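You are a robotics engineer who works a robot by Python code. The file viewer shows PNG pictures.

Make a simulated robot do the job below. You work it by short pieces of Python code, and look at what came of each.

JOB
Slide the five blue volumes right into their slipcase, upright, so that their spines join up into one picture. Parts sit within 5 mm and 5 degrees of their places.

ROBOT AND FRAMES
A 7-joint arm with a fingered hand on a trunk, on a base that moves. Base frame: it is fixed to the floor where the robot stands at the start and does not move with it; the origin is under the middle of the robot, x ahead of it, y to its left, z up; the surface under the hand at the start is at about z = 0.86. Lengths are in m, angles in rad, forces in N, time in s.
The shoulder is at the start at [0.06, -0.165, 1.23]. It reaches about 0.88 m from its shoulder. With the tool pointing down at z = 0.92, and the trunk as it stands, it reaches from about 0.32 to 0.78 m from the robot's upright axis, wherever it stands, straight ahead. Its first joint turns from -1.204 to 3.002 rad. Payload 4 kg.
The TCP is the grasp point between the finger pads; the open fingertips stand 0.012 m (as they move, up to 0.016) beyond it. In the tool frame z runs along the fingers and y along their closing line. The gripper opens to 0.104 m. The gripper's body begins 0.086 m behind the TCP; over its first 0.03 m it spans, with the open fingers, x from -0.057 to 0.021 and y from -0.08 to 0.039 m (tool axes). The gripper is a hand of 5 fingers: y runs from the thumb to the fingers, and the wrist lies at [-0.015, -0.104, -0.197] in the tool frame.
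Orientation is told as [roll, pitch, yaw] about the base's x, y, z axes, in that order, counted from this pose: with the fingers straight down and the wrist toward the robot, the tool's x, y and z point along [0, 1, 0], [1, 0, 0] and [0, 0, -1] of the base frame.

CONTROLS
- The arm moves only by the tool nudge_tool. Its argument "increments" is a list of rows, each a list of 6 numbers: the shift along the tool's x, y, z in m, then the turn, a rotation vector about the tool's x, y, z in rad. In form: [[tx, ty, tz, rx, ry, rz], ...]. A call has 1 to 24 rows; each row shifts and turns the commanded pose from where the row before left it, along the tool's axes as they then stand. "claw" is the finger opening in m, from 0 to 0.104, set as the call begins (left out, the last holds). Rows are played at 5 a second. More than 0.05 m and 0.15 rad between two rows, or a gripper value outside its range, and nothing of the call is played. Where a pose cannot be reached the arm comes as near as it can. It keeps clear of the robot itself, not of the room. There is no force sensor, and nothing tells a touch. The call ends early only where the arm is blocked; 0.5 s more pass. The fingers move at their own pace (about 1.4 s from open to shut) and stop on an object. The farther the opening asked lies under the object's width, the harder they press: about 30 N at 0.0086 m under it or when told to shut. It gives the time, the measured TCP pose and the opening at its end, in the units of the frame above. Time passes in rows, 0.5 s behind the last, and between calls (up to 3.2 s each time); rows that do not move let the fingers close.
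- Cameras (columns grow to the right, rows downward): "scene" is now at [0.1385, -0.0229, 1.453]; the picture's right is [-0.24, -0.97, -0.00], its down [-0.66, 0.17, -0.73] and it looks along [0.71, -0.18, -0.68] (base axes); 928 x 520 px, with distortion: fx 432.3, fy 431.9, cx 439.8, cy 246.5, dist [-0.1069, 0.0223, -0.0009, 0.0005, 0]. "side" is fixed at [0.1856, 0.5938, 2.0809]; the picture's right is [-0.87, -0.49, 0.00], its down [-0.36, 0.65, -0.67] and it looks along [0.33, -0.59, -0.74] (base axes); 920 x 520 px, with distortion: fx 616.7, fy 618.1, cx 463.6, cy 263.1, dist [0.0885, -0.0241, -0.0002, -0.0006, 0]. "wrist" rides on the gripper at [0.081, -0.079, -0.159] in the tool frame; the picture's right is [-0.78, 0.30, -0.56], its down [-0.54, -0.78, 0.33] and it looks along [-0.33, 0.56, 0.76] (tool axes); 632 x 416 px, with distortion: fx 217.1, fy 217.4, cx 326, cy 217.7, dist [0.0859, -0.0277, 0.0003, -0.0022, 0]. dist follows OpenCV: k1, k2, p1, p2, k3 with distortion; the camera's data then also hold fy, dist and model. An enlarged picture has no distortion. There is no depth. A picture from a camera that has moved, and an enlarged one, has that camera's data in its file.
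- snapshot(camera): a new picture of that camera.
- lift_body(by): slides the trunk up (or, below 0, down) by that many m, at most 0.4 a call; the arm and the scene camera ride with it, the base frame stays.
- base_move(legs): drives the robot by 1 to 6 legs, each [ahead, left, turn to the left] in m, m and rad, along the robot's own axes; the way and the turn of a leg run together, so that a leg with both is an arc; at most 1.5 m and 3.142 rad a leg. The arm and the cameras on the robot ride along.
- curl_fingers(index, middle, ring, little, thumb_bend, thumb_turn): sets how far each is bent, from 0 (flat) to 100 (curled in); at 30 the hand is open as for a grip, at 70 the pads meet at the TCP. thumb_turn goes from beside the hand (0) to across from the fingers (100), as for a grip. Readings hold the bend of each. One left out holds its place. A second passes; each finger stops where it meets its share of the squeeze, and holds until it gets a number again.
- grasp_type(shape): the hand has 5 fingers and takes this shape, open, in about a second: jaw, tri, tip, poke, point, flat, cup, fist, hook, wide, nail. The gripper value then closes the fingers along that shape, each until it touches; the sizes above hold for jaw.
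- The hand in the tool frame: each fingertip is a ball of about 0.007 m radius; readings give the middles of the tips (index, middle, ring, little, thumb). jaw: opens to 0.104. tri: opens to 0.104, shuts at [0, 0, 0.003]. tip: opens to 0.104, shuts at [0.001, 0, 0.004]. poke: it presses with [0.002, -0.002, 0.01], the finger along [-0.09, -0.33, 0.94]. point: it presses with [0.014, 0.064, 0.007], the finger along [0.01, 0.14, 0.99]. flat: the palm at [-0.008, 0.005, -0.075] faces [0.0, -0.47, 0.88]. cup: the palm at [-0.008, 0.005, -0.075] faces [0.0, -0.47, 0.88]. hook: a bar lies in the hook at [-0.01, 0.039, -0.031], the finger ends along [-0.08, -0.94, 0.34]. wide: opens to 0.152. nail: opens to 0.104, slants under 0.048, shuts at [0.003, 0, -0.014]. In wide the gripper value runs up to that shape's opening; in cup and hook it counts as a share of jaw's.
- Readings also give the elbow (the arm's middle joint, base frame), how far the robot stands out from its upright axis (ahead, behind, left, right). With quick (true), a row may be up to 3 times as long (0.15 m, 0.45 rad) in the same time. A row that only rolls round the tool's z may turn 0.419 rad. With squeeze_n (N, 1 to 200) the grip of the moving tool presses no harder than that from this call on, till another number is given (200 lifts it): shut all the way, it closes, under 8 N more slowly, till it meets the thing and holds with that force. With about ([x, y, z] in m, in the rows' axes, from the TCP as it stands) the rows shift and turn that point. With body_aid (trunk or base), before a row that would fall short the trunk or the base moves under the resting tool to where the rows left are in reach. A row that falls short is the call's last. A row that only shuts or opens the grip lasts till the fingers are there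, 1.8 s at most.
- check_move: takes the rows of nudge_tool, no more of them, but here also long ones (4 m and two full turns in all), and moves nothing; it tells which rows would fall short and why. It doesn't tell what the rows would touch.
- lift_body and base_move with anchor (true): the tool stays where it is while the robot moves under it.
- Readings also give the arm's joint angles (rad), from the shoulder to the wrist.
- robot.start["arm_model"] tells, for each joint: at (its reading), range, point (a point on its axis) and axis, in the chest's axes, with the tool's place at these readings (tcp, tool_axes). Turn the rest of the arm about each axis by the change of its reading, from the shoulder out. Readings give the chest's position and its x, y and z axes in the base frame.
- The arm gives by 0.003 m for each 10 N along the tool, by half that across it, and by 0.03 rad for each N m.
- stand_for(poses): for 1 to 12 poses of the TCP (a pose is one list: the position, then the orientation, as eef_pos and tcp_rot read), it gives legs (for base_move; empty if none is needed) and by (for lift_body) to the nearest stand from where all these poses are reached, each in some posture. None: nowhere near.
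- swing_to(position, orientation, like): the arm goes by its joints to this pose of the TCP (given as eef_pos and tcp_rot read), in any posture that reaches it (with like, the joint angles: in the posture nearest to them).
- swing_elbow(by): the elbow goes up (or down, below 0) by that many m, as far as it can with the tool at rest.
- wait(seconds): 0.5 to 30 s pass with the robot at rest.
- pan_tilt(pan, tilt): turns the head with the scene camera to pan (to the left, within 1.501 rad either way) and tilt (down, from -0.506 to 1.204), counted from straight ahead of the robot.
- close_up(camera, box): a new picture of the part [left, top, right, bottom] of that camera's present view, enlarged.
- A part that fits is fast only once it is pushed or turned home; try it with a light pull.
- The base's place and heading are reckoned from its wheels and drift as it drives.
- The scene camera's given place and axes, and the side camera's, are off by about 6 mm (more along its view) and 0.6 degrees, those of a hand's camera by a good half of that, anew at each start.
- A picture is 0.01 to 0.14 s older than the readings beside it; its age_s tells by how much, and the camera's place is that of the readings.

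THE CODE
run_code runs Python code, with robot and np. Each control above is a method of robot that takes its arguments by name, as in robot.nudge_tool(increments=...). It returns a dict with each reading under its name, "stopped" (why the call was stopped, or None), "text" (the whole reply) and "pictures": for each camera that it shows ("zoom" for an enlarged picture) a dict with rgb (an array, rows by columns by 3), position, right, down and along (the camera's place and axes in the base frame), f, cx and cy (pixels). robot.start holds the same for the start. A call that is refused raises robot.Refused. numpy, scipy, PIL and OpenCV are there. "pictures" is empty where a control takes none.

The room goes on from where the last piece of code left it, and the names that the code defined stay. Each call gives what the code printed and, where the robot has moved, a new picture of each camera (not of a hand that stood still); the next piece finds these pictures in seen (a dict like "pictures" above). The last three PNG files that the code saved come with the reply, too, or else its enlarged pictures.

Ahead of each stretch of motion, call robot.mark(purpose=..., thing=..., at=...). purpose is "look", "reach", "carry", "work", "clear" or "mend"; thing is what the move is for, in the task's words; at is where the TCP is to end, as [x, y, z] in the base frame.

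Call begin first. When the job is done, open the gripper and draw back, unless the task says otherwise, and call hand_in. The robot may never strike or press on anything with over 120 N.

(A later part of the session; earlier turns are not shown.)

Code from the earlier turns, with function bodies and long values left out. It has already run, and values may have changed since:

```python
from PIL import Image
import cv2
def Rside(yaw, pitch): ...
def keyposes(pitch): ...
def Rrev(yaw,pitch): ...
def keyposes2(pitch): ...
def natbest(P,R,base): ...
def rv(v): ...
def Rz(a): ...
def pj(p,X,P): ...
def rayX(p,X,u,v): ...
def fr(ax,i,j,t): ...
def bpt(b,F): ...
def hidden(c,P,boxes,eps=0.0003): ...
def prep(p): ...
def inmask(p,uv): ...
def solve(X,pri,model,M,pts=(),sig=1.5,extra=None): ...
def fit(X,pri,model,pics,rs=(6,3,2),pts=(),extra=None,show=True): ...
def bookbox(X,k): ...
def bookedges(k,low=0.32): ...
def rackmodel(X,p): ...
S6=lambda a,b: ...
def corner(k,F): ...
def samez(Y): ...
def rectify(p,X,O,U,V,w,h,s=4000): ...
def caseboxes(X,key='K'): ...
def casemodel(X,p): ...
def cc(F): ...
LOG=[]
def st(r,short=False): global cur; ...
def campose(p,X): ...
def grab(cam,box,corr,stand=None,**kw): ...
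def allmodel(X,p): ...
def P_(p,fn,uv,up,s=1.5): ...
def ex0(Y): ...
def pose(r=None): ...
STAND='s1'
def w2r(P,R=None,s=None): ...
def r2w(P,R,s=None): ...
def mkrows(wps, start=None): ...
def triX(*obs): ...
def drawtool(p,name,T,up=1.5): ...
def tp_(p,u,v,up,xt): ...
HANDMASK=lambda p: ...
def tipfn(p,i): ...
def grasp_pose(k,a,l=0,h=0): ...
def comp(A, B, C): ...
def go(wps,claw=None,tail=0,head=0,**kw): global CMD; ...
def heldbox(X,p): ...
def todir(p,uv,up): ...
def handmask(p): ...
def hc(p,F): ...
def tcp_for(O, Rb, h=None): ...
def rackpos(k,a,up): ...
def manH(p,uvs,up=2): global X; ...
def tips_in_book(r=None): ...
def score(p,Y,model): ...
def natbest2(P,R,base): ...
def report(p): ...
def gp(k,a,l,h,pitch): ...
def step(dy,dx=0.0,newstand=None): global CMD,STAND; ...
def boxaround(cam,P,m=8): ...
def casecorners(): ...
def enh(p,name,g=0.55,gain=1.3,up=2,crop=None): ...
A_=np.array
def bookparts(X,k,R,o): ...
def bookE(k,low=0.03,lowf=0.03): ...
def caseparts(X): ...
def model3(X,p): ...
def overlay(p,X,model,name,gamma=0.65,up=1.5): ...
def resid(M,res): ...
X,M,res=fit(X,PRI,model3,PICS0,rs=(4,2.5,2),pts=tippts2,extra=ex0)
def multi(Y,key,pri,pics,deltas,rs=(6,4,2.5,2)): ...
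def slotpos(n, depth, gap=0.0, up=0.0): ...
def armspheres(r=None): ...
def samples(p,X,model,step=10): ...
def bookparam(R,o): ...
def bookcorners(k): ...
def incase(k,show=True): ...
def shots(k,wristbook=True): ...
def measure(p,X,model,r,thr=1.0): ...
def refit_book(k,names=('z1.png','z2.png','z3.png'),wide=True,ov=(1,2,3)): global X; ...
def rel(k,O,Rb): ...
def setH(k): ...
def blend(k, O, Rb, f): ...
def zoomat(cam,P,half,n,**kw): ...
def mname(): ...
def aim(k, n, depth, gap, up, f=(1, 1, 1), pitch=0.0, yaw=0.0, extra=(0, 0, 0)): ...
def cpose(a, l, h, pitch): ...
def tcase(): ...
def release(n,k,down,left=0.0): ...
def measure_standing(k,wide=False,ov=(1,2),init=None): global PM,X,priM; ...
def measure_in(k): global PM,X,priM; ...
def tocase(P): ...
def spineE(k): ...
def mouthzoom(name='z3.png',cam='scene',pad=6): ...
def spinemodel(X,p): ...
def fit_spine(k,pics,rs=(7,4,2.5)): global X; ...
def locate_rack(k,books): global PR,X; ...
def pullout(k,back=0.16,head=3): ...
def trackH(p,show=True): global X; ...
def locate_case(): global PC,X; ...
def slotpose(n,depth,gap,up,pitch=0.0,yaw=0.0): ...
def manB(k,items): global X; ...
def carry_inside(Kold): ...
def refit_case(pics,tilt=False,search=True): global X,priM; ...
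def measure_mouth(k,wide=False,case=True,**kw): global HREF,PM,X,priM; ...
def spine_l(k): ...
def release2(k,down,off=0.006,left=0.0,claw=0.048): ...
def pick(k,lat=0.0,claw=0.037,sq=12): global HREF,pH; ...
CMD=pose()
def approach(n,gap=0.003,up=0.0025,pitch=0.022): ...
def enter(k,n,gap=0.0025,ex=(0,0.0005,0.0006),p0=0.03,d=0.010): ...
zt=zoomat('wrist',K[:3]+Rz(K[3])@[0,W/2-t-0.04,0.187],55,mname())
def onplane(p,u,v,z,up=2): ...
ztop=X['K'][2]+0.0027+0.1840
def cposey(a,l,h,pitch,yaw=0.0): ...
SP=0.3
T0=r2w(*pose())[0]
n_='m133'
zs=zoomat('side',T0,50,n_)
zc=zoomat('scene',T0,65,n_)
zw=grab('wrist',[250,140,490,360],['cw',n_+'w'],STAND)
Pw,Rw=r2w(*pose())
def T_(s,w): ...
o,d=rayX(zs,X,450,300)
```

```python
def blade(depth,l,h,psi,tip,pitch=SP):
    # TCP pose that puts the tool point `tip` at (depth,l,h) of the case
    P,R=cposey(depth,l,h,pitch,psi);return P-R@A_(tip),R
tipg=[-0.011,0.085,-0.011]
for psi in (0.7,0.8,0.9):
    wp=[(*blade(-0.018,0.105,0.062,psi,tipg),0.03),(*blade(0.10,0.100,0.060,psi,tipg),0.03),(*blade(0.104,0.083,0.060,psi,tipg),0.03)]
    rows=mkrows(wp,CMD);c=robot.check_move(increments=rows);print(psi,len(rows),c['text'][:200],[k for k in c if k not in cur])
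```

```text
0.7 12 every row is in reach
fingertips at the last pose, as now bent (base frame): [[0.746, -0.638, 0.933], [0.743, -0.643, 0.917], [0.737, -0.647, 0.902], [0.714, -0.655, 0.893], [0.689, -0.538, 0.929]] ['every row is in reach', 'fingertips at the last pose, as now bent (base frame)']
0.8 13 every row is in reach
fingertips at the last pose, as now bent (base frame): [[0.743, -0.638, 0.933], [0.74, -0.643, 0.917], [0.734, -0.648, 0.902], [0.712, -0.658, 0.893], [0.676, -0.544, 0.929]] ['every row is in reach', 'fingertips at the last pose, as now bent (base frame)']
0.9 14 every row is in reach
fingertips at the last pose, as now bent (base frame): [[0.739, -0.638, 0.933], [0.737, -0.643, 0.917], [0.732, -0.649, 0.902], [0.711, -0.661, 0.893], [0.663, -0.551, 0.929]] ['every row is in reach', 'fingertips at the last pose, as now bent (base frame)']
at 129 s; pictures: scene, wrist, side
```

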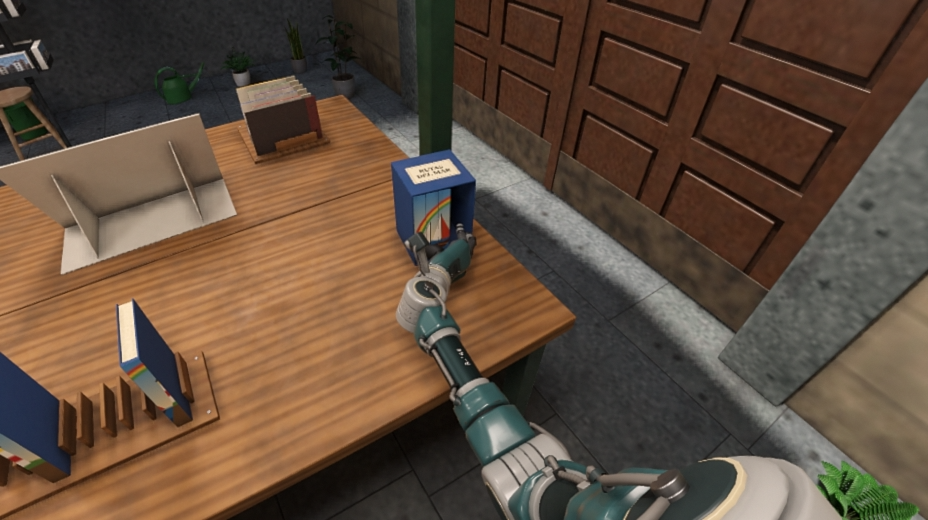

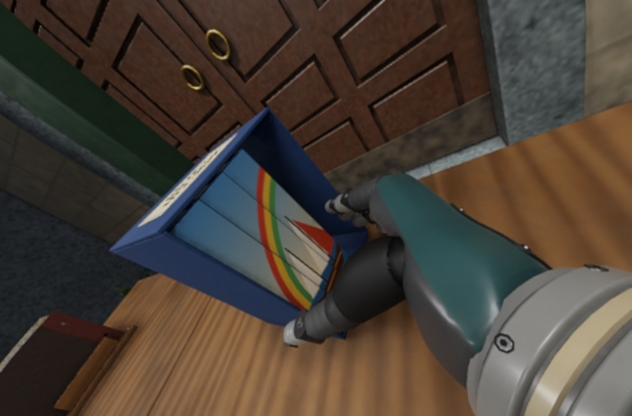

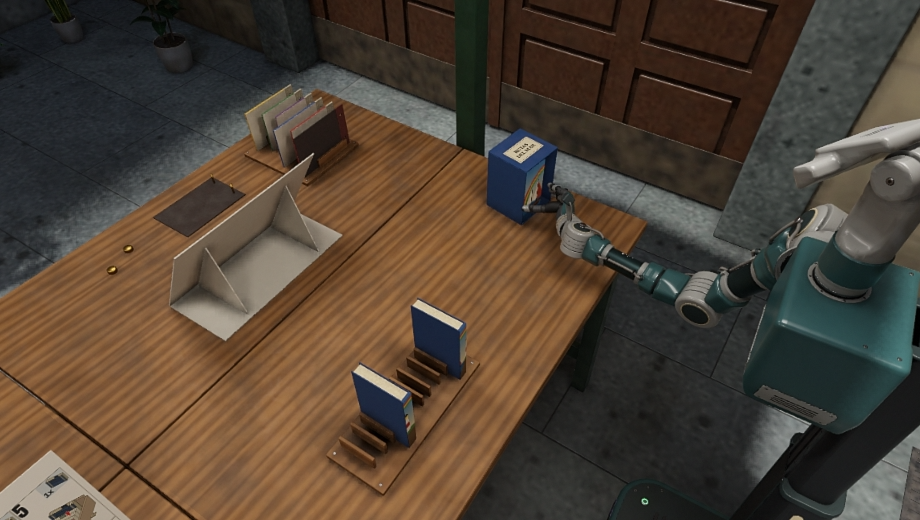

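```python
def Rblade(psi,p): return Rz(X['K'][3])@rv([0,p,0])@Rside(psi,0)
def blade(depth,l,h,psi,tip,p=0.3):
    K=X['K'];D,W,H,t=X['cdim'];R=Rblade(psi,p)
    return w2r(K[:3]+Rz(K[3])@[depth,W/2-t-l,t+h]-R@A_(tip),R)
st(robot.curl_fingers(index=14,middle=14,ring=14,little=14,thumb_bend=4));print(cur['fingertips'],cur['bend'])
tips=A_(cur['fingertips']);tipg=tips[1].copy()
PSI=0.8
def tipsin():
    Pw,Rw=r2w(*pose());return A_([tocase(Pw+Rw@t_) for t_ in A_(cur['fingertips'])])
print(tipsin())
wp=[(*blade(-0.026,0.115,0.066,0.4,tipg),0.03),(*blade(-0.016,0.104,0.054,PSI,tipg),0.03)]
for P,R,s in wp:
    Pw,Rw=r2w(P,R);print(A_([tocase(Pw+Rw@t_) for t_ in tips]).tolist(),tocase(Pw+Rw@[-0.015,-0.104,-0.197]))
```

```text
t 131.9 stopped None pos [0.6302, -0.6035, 0.9492] rot [1.27, 0.004, -1.79] gap 0.1238
   q [0.356, 0.18, 0.087, 1.206, -1.077, -0.768, 2.691] elbow [0.149, -0.4047, 1.0119] base [-0.0466, -0.1754, -0.003] chest z 1.3191
[[0.0071, 0.0633, 0.0017], [-0.011, 0.0801, -0.0022], [-0.0294, 0.0808, -0.009], [-0.0454, 0.0593, -0.0198], [-0.0004, -0.0754, -0.0062]] [26.0, 18.0, 14.0, 26.0, 9.0, 97.0]
[[-17.3 102.3  92.7]
 [-26.4 119.   76.5]
 [-38.4 119.5  60.9]
 [-53.3  97.9  48.9]
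 [-26.5 -36.5  88.4]]
[[-23.5, 98.0, 84.2], [-26.0, 115.0, 66.0], [-37.2, 118.3, 50.2], [-59.4, 102.7, 40.3], [-84.2, -26.7, 95.1]] [-267.1   21.3  136.4]
[[-19.6, 89.5, 74.1], [-16.0, 104.0, 54.0], [-25.5, 109.4, 37.7], [-52.1, 102.1, 29.2], [-122.1, -1.5, 97.9]] [-273.   115.5  129.3]
at 132 s; pictures: scene, wrist, side
```

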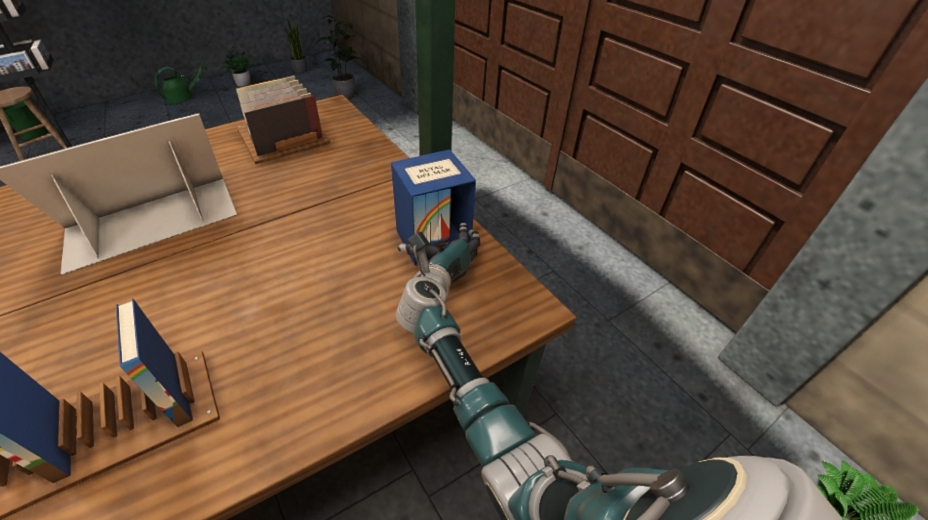

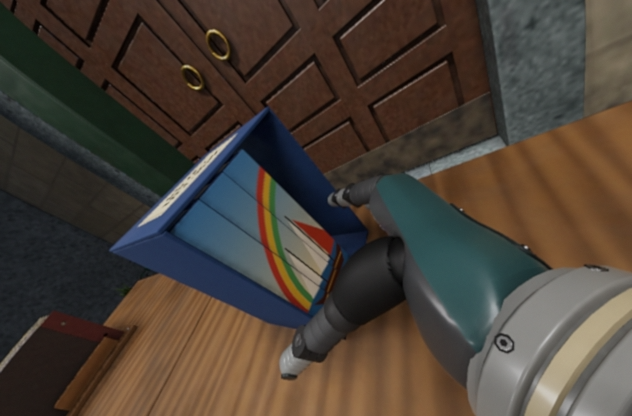

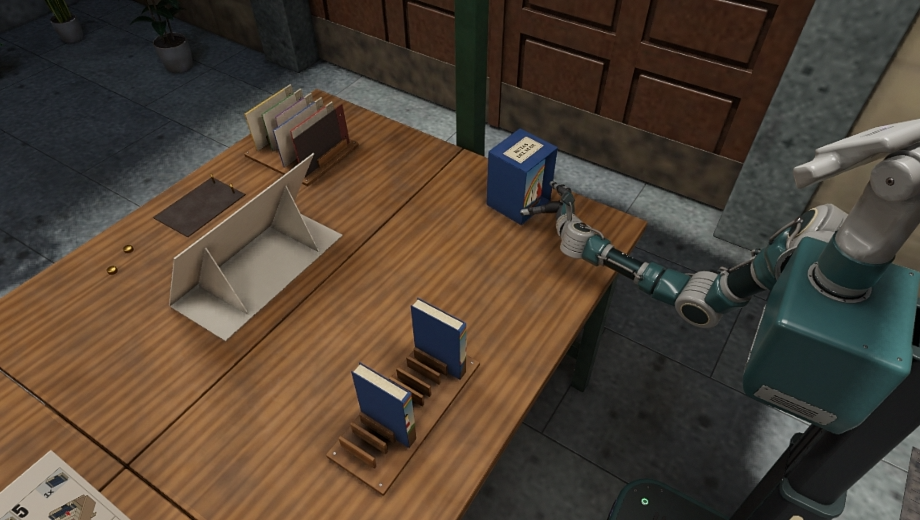

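```python
tipg=tips[0].copy();PSI=0.62
wp=[(*blade(-0.021,0.096,0.084,0.3,tipg),0.03),(*blade(-0.016,0.088,0.074,PSI,tipg),0.03)]
go(wp)
print(tipsin())
T0=r2w(*pose())[0]
n_='m134'
for c in 'wsd': X[n_+c]=np.zeros(6)
def look3(T0,hs=50,hc=65,box=[250,140,490,360]):
    global zs,zc,zw
    zs=zoomat('side',T0,hs,n_);zc=zoomat('scene',T0,hc,n_);zw=grab('wrist',box,['cw',n_+'w'],STAND)
    for z,nm in ((zs,'z1.png'),(zc,'z2.png'),(zw,'z3.png')):
        u=2 if z is zw else 1.5
        Image.fromarray(cv2.resize(((z['rgb']/255.)**0.6*255).astype(np.uint8),None,fx=u,fy=u,interpolation=cv2.INTER_CUBIC)).save(nm)
look3(T0)
```

```text
t 134.0 stopped None pos [0.5972, -0.5943, 0.941] rot [1.325, 0.179, -1.187] gap 0.1401
   q [0.126, 0.651, -0.127, 1.339, -0.175, -0.248, 2.449] elbow [0.0633, -0.5476, 1.053] base [-0.0466, -0.1754, -0.003] chest z 1.3193
   err mm [-0.3  0.6 -0.1] rad [0.0063 0.0016 0.0003] rows 8
[[-15.4 107.1  74.8]
 [-13.8 108.7  54.2]
 [-25.9 107.7  38.2]
 [-51.   96.5  29.3]
 [-99.8 -20.6  92.2]]
at 134 s; pictures: scene, wrist, side, z1.png, z2.png, z3.png
```

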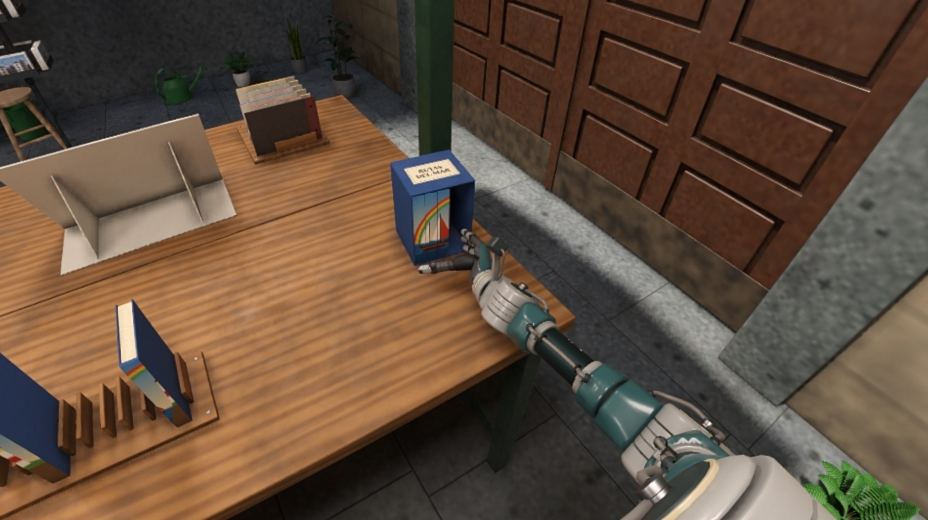

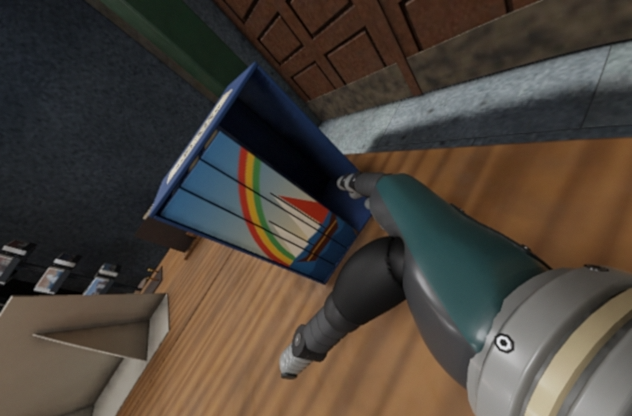

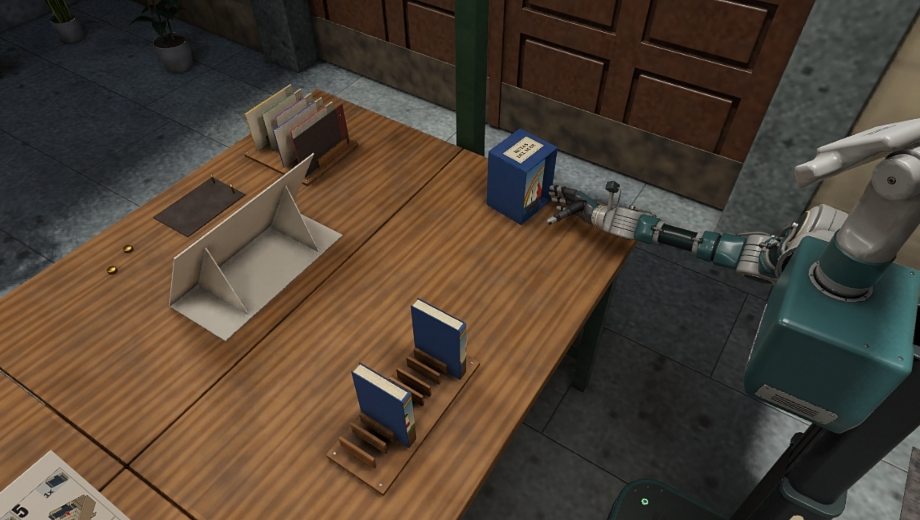

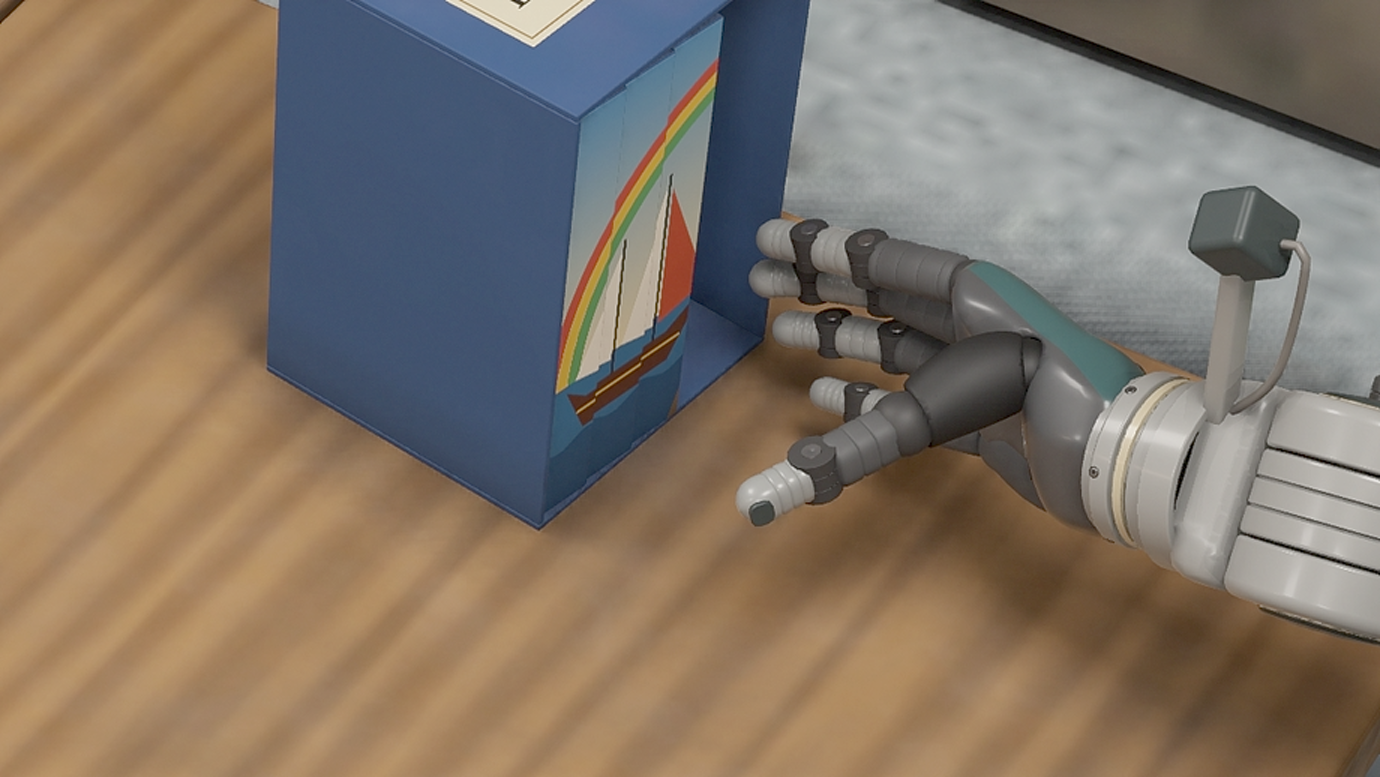

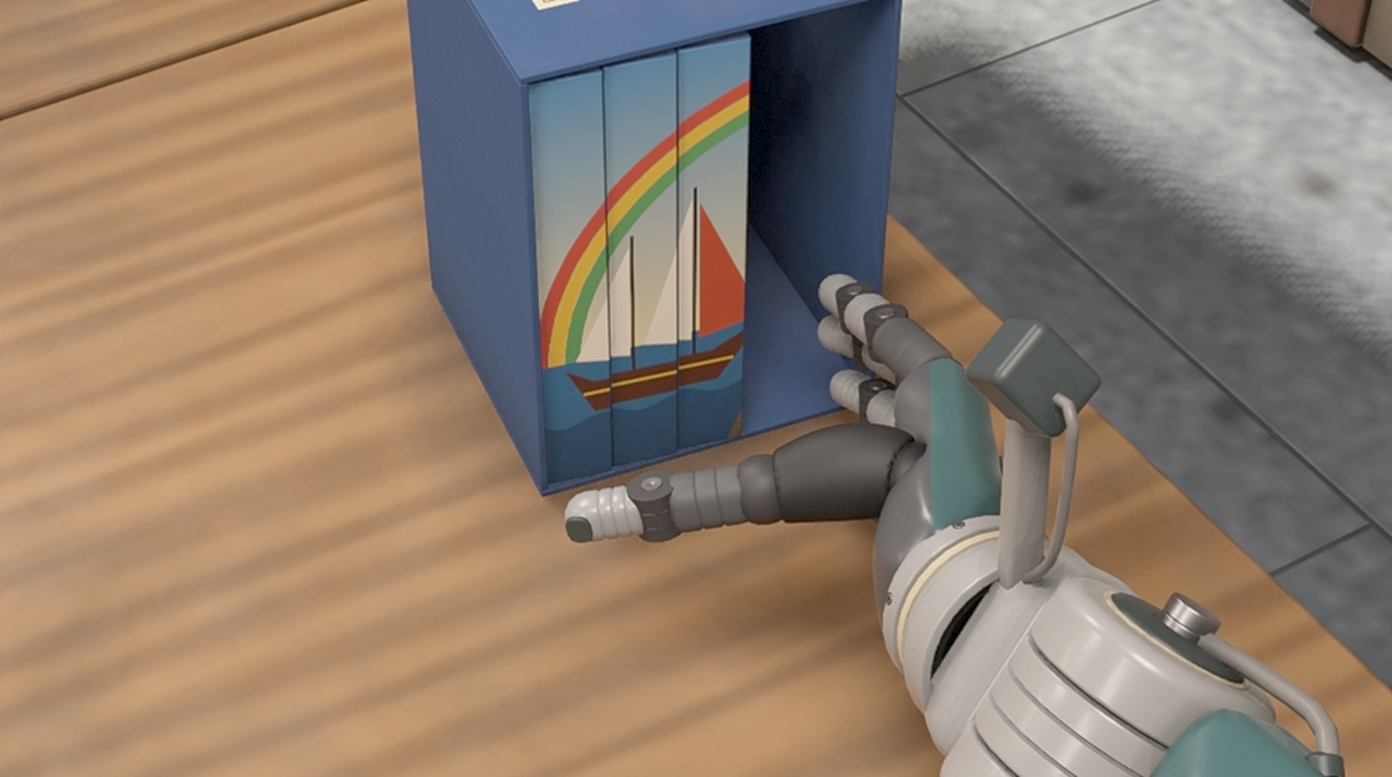

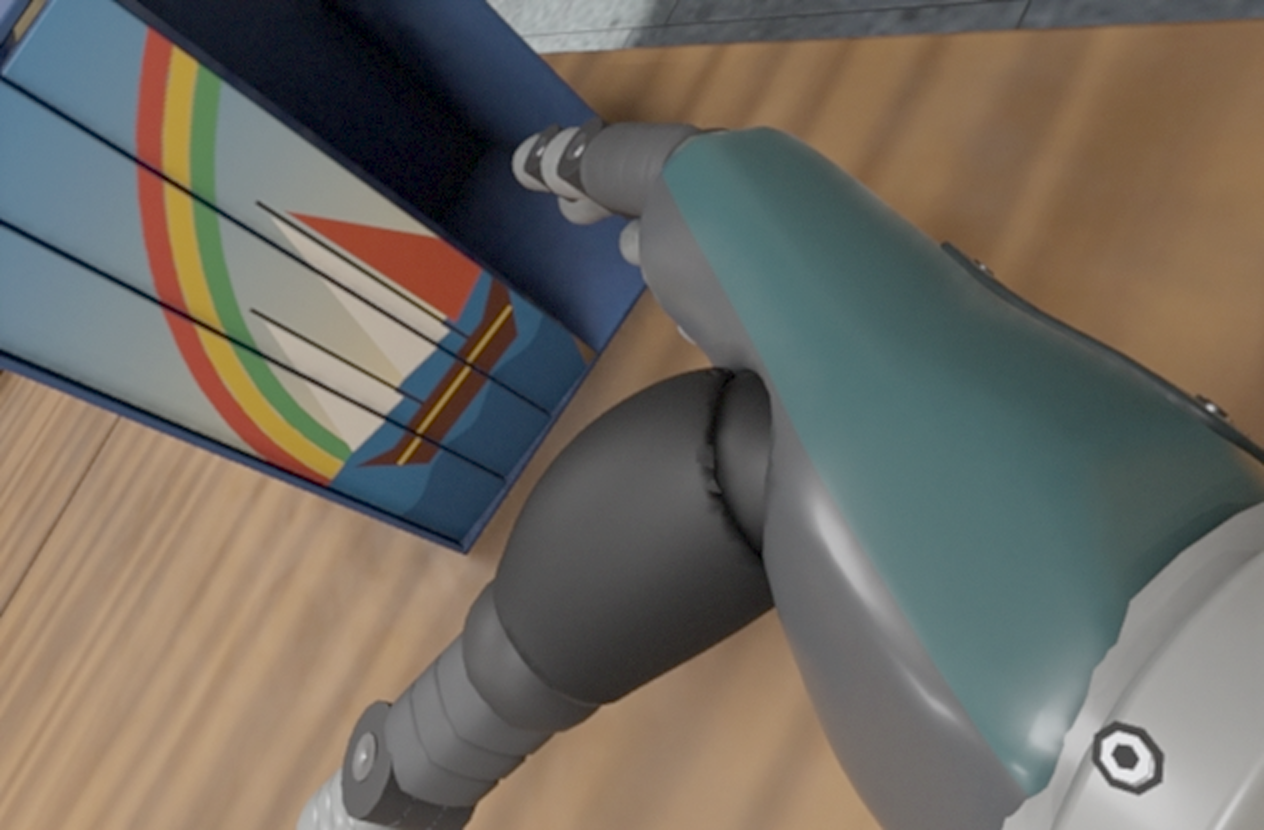

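```python
def T2(s,c):
    P,e=triX((zs,(s[0]+.5)/1.5-.5,(s[1]+.5)/1.5-.5),(zc,(c[0]+.5)/1.5-.5,(c[1]+.5)/1.5-.5));return tocase(P),e
for nm,s,c in [('itip',(775,238),(838,293)),('iDIP',(808,247),(853,303)),('iPIP',(867,256),(886,325)),('iMCP',(975,285),(935,385)),('ttip',(760,497),(590,515)),('tIP',(815,470),(655,508)),('tMCP',(900,425),(760,489)),('tmid',(965,385),(840,472))]: print(nm,*T2(s,c))
print(cur['fingertips'],cur['bend'])
zf=X['K'][2]+0.0027
for u,v in [(597,355),(520,288),(445,222)]: print(onplane(zw,u,v,zf))
z=grab('wrist',[300,150,390,250],['cw',n_+'w'],STAND)
Image.fromarray(cv2.resize(((z['rgb']/255.)**0.35*255).astype(np.uint8),None,fx=2,fy=2,interpolation=cv2.INTER_CUBIC)).save('z1.png')
print(tocase(campose(zw,X)[1]))
```

```text
itip [-13.7 108.9  72.4] [0.0003, 0.0003]
iDIP [-28.5 107.4  78.9] [0.0012, 0.0012]
iPIP [-52.3 108.4  87.8] [0.0012, 0.0012]
iMCP [-99.9 102.6 104.2] [0.0, 0.0]
ttip [-98.9 -18.7  89.5] [0.0001, 0.0001]
tIP [-107.3    0.3   93.5] [0.0, 0.0]
tMCP [-119.    31.4  100.4] [0.0005, 0.0005]
tmid [-128.2   54.7  107.9] [0.0003, 0.0003]
[[0.0087, 0.0796, -0.0093], [-0.0105, 0.0854, -0.004], [-0.0294, 0.0808, -0.009], [-0.0454, 0.0593, -0.0198], [-0.0006, -0.0741, -0.0046]] [14.0, 14.0, 14.0, 26.0, 10.0, 97.0]
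[-0.7 78.9 -0. ]
[52.  85.2 -0. ]
[121.8  93.8  -0. ]
[-195.4   68.4  203.4]
at 134 s; pictures: z1.png
```

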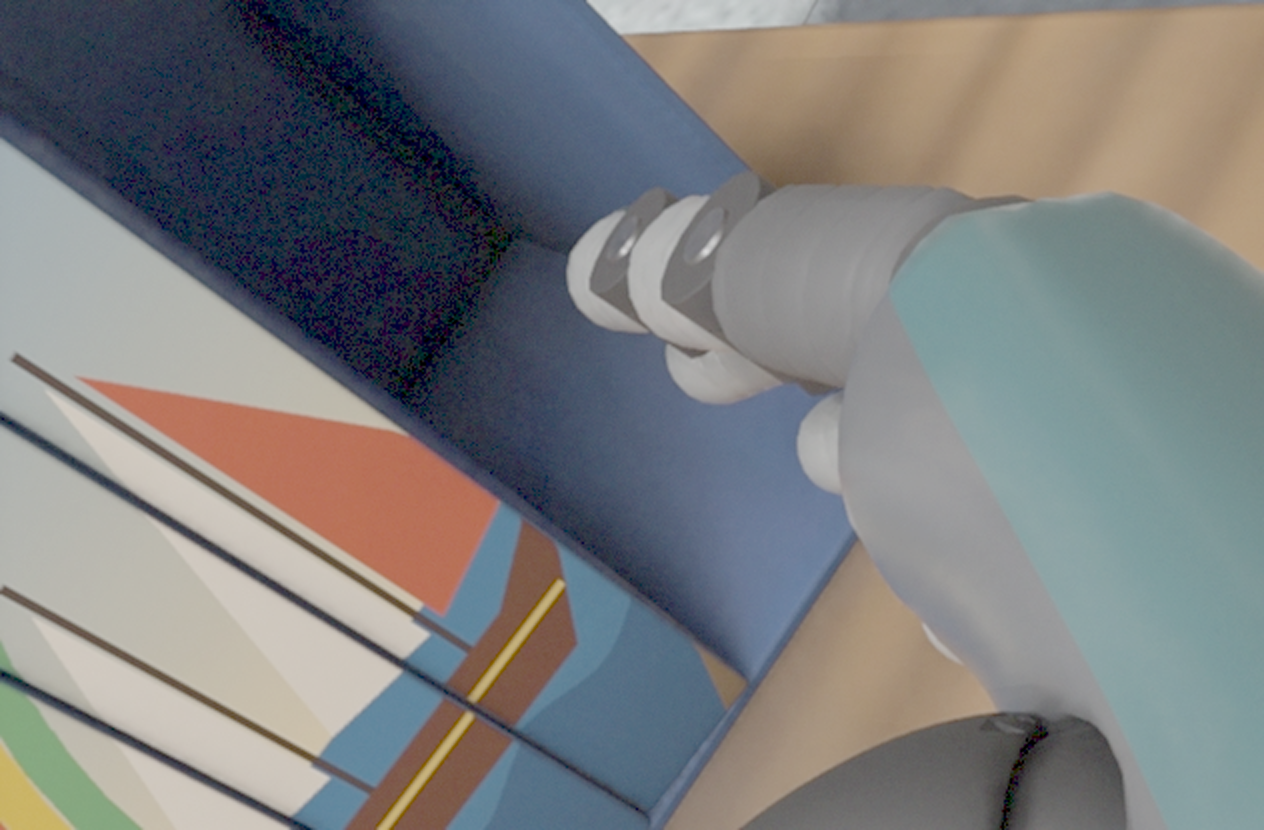

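```python
tipg=A_([-0.0105,0.0854,-0.004]);PSI=0.82
robot.mark(purpose='mend',thing='blue volumes in the slipcase',at=list(blade(0.0935,0.084,0.054,PSI,tipg)[0]))
go([(*blade(0.025,0.102,0.054,PSI-0.04,tipg),0.022),(*blade(0.078,0.101,0.054,PSI,tipg),0.02),(*blade(0.088,0.098,0.054,PSI,tipg),0.011),(*blade(0.0925,0.0865,0.054,PSI,tipg),0.003)])
print(tipsin())
measure_in('C');refit_case([dict(p,occ='DAC',books='') for p in PM],search=True)
n_=mname();look3(r2w(*pose())[0],box=[130,60,400,300])
```

```text
t 136.7 stopped None pos [0.6906, -0.6061, 0.9421] rot [1.358, 0.217, -1.0] gap 0.1412
   q [0.675, 0.728, -0.761, 0.724, 0.07, 0.15, 2.56] elbow [0.1835, -0.5583, 1.1232] base [-0.0467, -0.1754, -0.005] chest z 1.3197
   err mm [-0.4 -3.2 -2.1] rad [-0.0032  0.0035 -0.0102] rows 11
[[ 91.1  90.3  71.9]
 [ 93.6  91.2  51.1]
 [ 79.9  90.9  35.9]
 [ 52.8  86.3  27.3]
 [-16.7 -19.6  96.5]]
n 506 median px 0.15
  m133w [ 0.0003  0.0002 -0.0005 -0.0004 -0.0017 -0.0006] +- [0.0003 0.0005 0.0002 0.0025 0.0019 0.0021]
  m133s [-0.0003  0.     -0.      0.0004 -0.0005 -0.001 ] +- [0.0008 0.0008 0.0007 0.0008 0.0008 0.0012]
  m133d [ 0.0001 -0.     -0.     -0.     -0.0002  0.    ] +- [0.0004 0.0004 0.0005 0.0003 0.0003 0.0005]
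  scores [399, 399, 399, 399, 399, 399, 399, 399, 399]
case moved from start (mm,mm,mm,rad..) [ 1.0273 17.6356 -0.     -0.1274  0.0001  0.    ] wrist corr [ 0.0002  0.0002 -0.0005 -0.0001 -0.0017 -0.0003]
at 137 s; pictures: scene, wrist, side, z1.png, z2.png, z3.png
```

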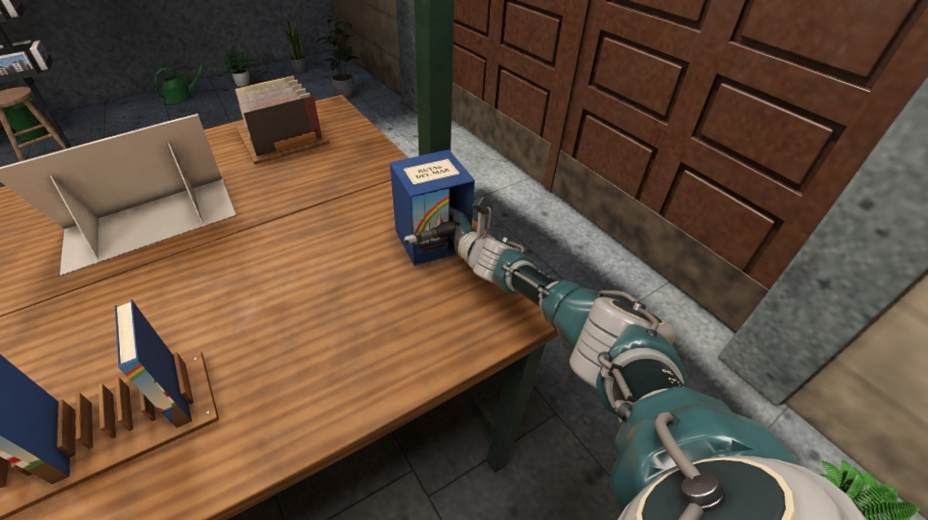

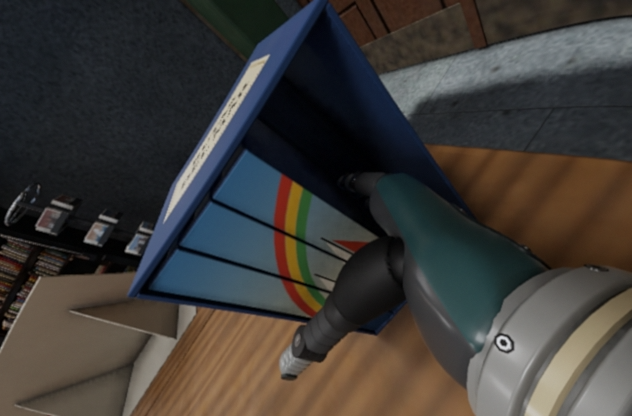

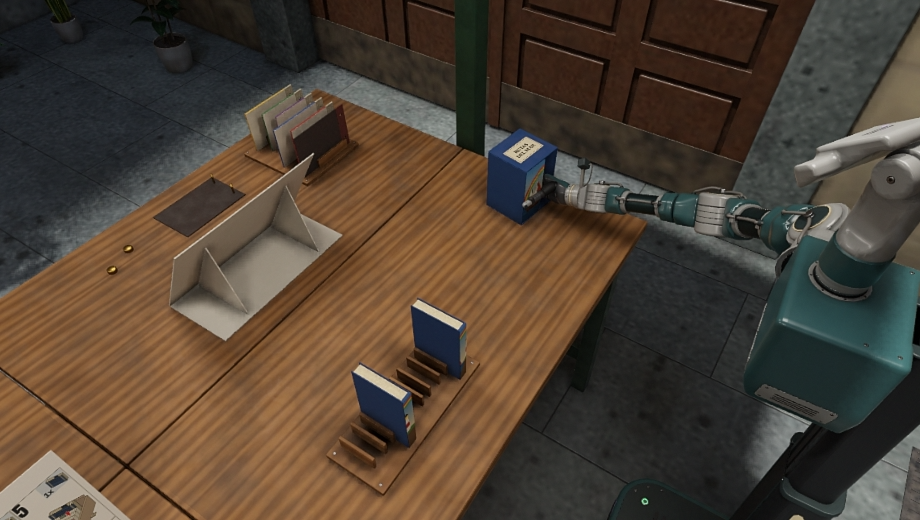

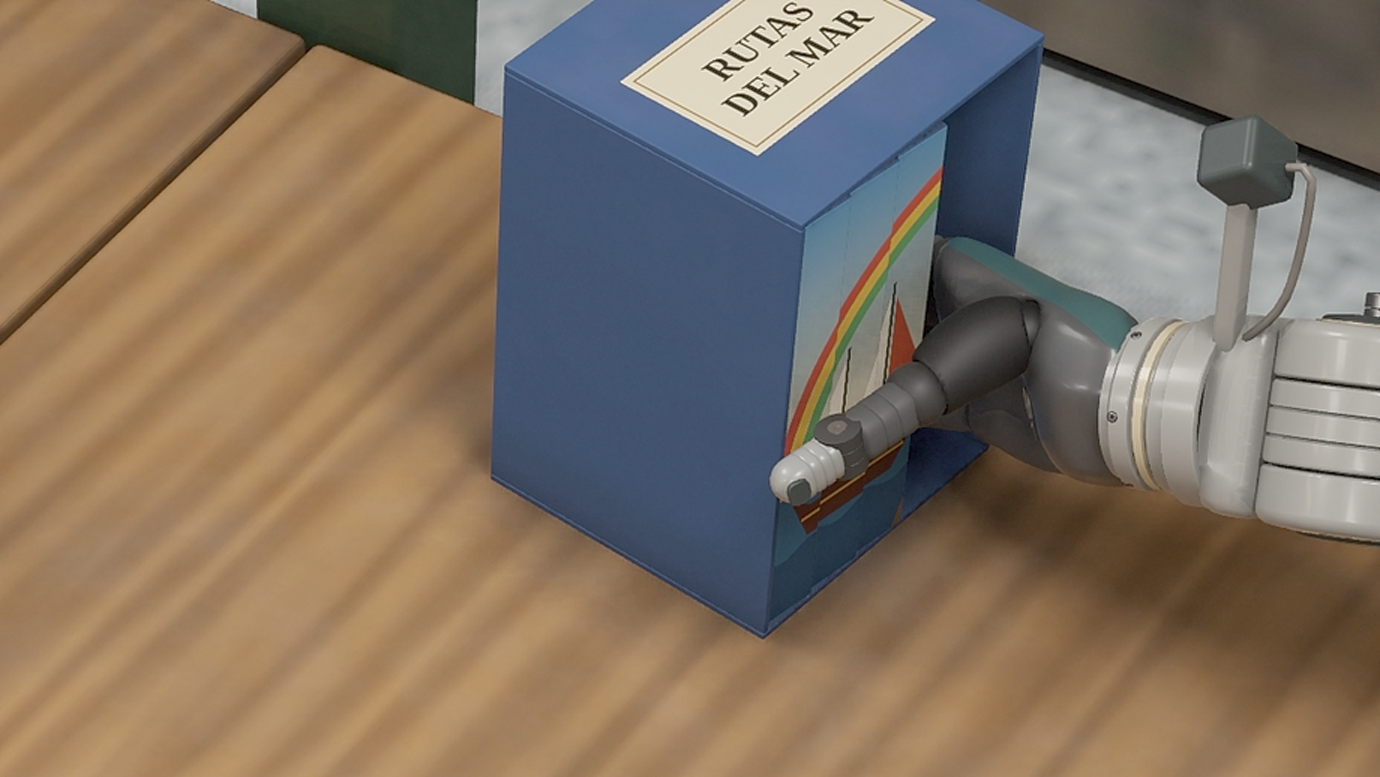

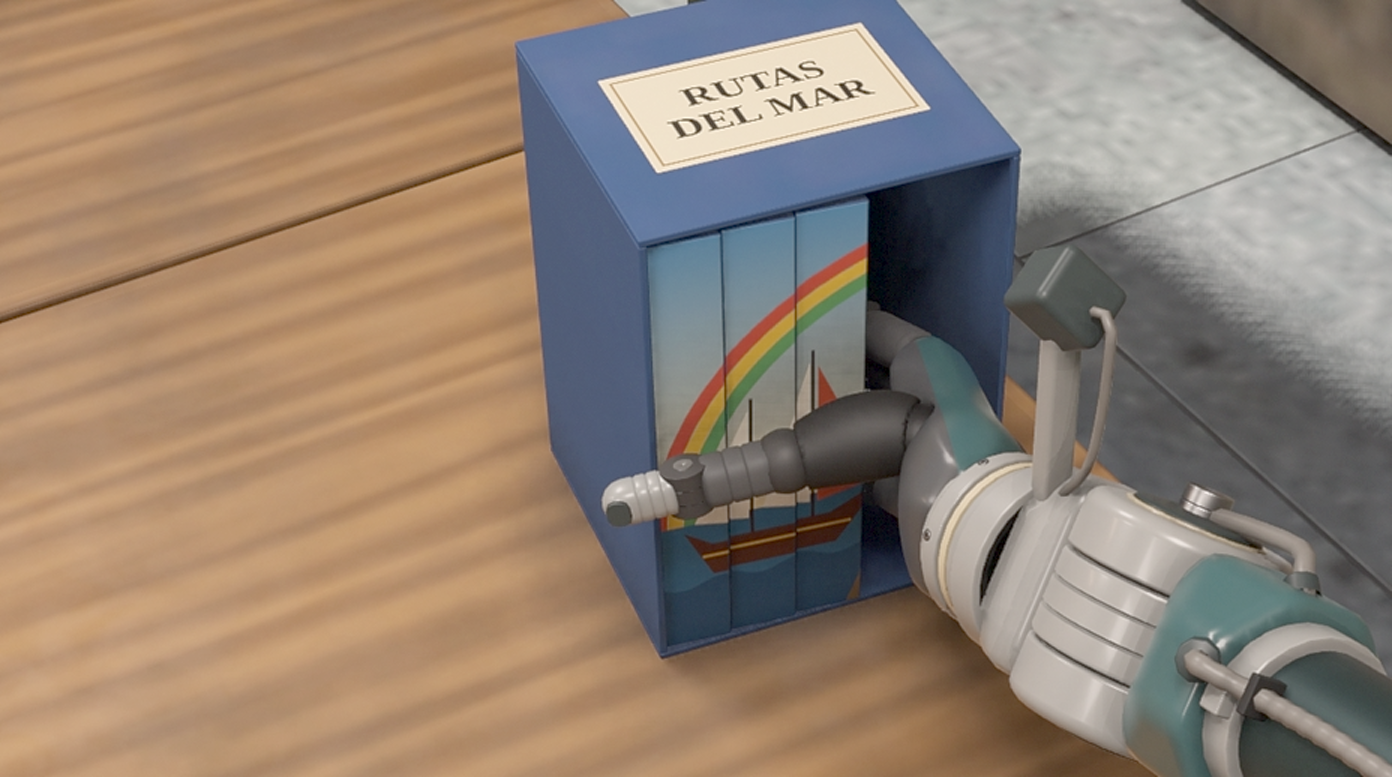

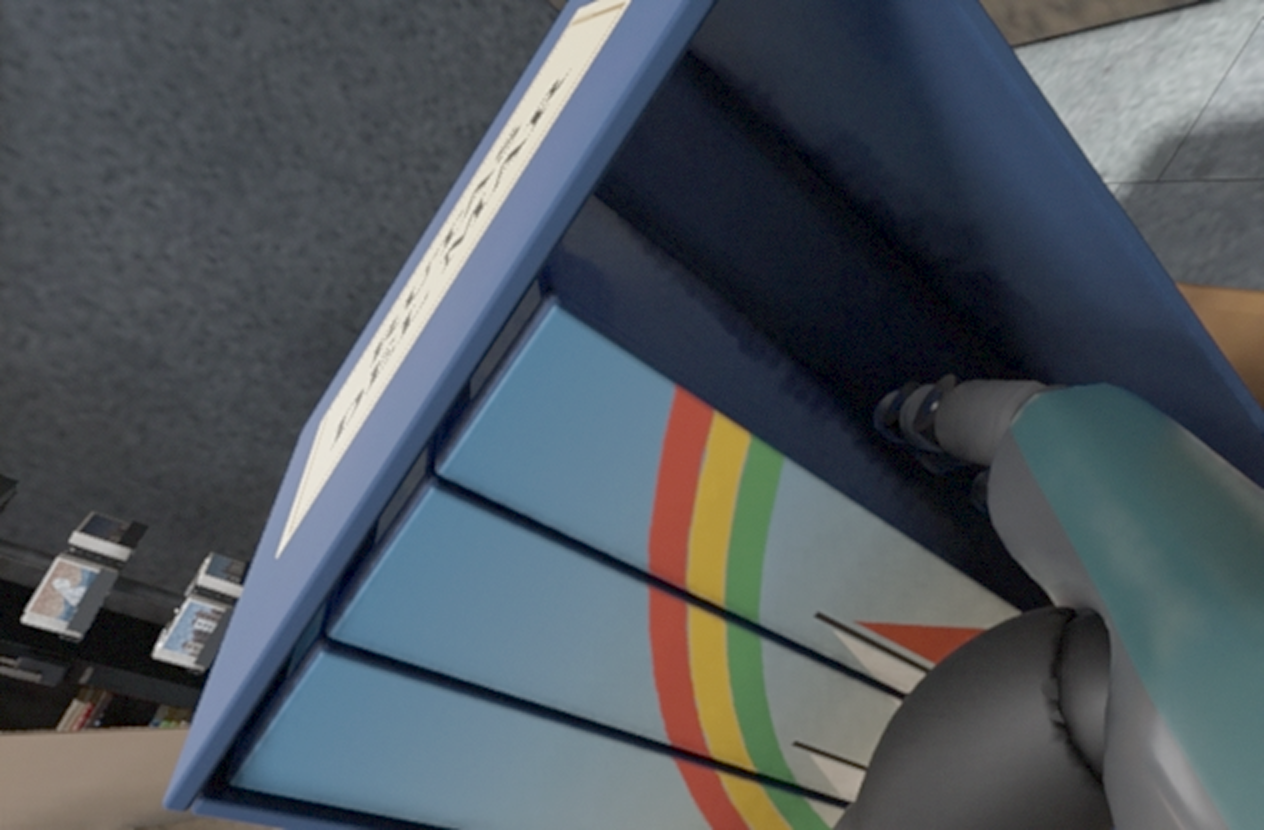

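```python
def ondepth(p,u,v,dep,up=2):
    K=X['K'];o,d=rayX(p,X,(u+0.5)/up-0.5,(v+0.5)/up-0.5);n=Rz(K[3])[:,0];s=(dep-(o-K[:3])@n)/(d@n);return tocase(o+d*s)
for u,v in [(597,195),(700,285),(830,398)]: print(ondepth(zw,u,v,0.1235))
for u,v in [(557,303),(680,385),(1000,598)]: print('spine',ondepth(zw,u,v,-0.0005))
zn=grab('wrist',[230,100,330,190],['cw',n_+'w'],STAND)
im=cv2.GaussianBlur(zn['rgb'].astype(np.float32),(0,0),1.5)
Image.fromarray(cv2.resize((np.clip(im/90,0,1)**0.6*255).astype(np.uint8),None,fx=2,fy=2,interpolation=cv2.INTER_CUBIC)).save('z1.png')
print(cur['fingertips'],tocase(campose(zw,X)[1]))
```

```text
[123.5  89.9 163.4]
[123.5  87.9 129.3]
[123.5  84.7  74.2]
spine [ -0.5  77.7 183.7]
spine [ -0.5  77.6 166.6]
spine [-0.5 77.4 94.7]
[[0.0083, 0.0804, -0.0087], [-0.0109, 0.0872, -0.0034], [-0.0294, 0.0808, -0.009], [-0.0457, 0.0607, -0.0218], [-0.0003, -0.0752, -0.0052]] [-93.4  89.6 203.5]
at 137 s; pictures: z1.png
```

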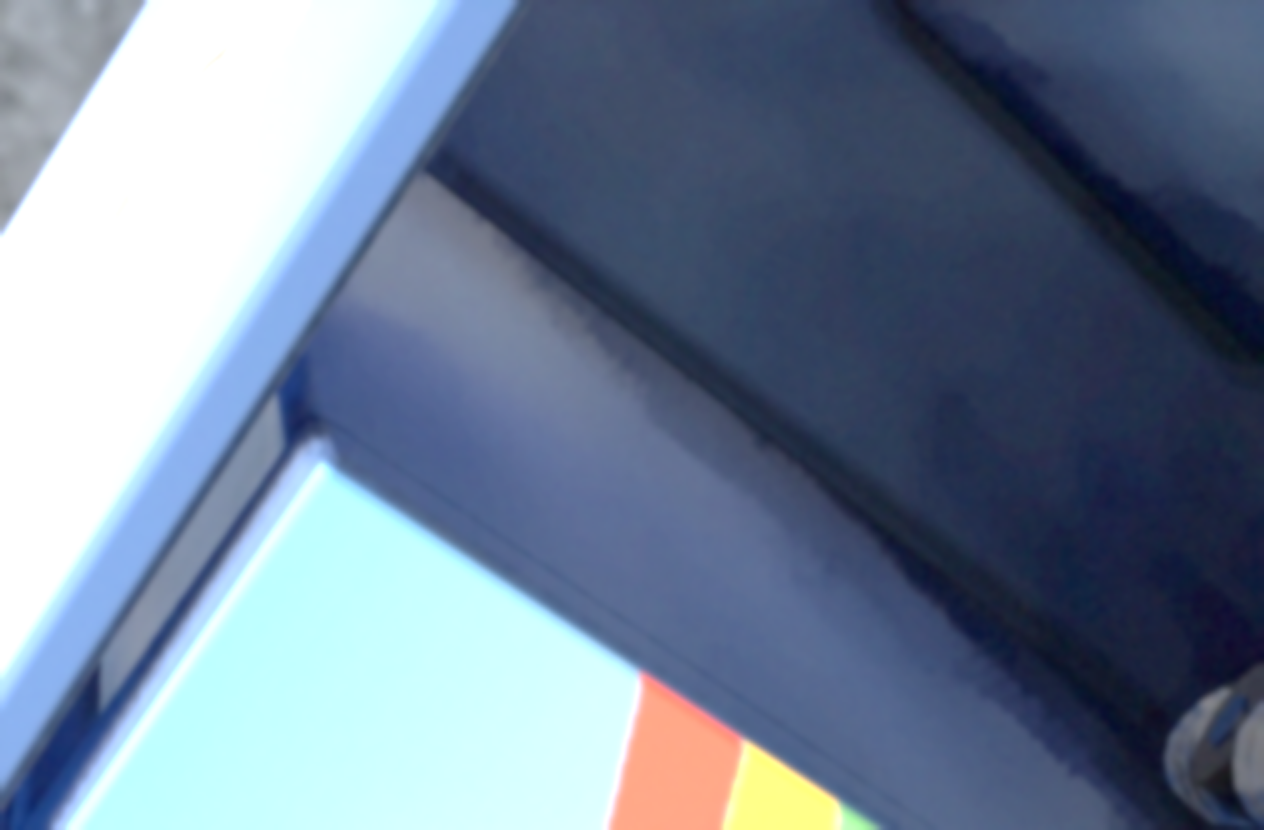

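```python
for u,v in [(428,175),(500,230),(760,432),(880,530)]: print(ondepth(zn,u,v,0.1235))
print('back right corner',[ondepth(zn,u,v,0.1269) for u,v in [(890,15),(1230,350)]])
print(cur['joint angles'],CMD[0],pose()[0])
```

```text
[123.5  89.2 163.6]
[123.5  89.3 155.6]
[123.5  89.4 123. ]
[123.5  89.  105.4]
back right corner [array([126.9, 130.1, 135.5]), array([126.9, 130.1,  81.6])]
[0.675, 0.728, -0.761, 0.724, 0.07, 0.15, 2.56] [ 0.691  -0.6029  0.9442] [ 0.6906 -0.6061  0.9421]
at 137 s; pictures: none, as the robot has not moved
```

```python
Rk=Rz(X['K'][3])
go([(CMD[0]+Rk@[0.003,0.007,0.001],CMD[1],0.002)])
print(tipsin())
def nose_pic():
    global zn,n_
    measure_in('C');refit_case([dict(p,occ='DAC',books='') for p in PM],search=True);n_=mname()
    zn=grab('wrist',[215,95,335,200],['cw',n_+'w'],STAND)
    im=cv2.GaussianBlur(zn['rgb'].astype(np.float32),(0,0),1.5)
    Image.fromarray(cv2.resize((np.clip(im/110,0,1)**0.6*255).astype(np.uint8),None,fx=2,fy=2,interpolation=cv2.INTER_CUBIC)).save('z1.png')
    print('camera',tocase(campose(zn,X)[1]))
nose_pic()
```

```text
t 138.0 stopped None pos [0.695, -0.6015, 0.9433] rot [1.36, 0.221, -1.003] gap 0.1442
   q [0.677, 0.716, -0.752, 0.728, 0.068, 0.136, 2.55] elbow [0.1887, -0.5576, 1.1215] base [-0.0466, -0.1754, -0.003] chest z 1.3197
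   err mm [-0.4 -4.8 -1.9] rad [ 0.0012  0.0041 -0.0136] rows 4
[[ 94.3  88.6  73.4]
 [ 96.5  86.   51.9]
 [ 82.4  87.1  37.3]
 [ 55.8  89.3  25.8]
 [-13.  -25.2  98. ]]
n 507 median px 0.14
  m134w [ 0.0001  0.0002 -0.0016  0.0001 -0.001  -0.0014] +- [0.0003 0.0005 0.0001 0.0025 0.0019 0.0021]
  m134s [-0.0003 -0.     -0.      0.0004 -0.0006 -0.0011] +- [0.0008 0.0008 0.0007 0.0009 0.0009 0.0012]
  m134d [ 0.0001 -0.0001  0.     -0.     -0.0002  0.    ] +- [0.0004 0.0004 0.0005 0.0003 0.0003 0.0005]
  scores [297, 297, 297, 297, 297, 297, 297, 297, 297]
case moved from start (mm,mm,mm,rad..) [ 1.1118 17.745  -0.0001 -0.125   0.0001  0.    ] wrist corr [-0.0001  0.0004 -0.0015  0.0005 -0.0009 -0.0009]
camera [-90.8  82.7 203.9]
at 138 s; pictures: scene, wrist, side, z2.png, z3.png, z1.png
```

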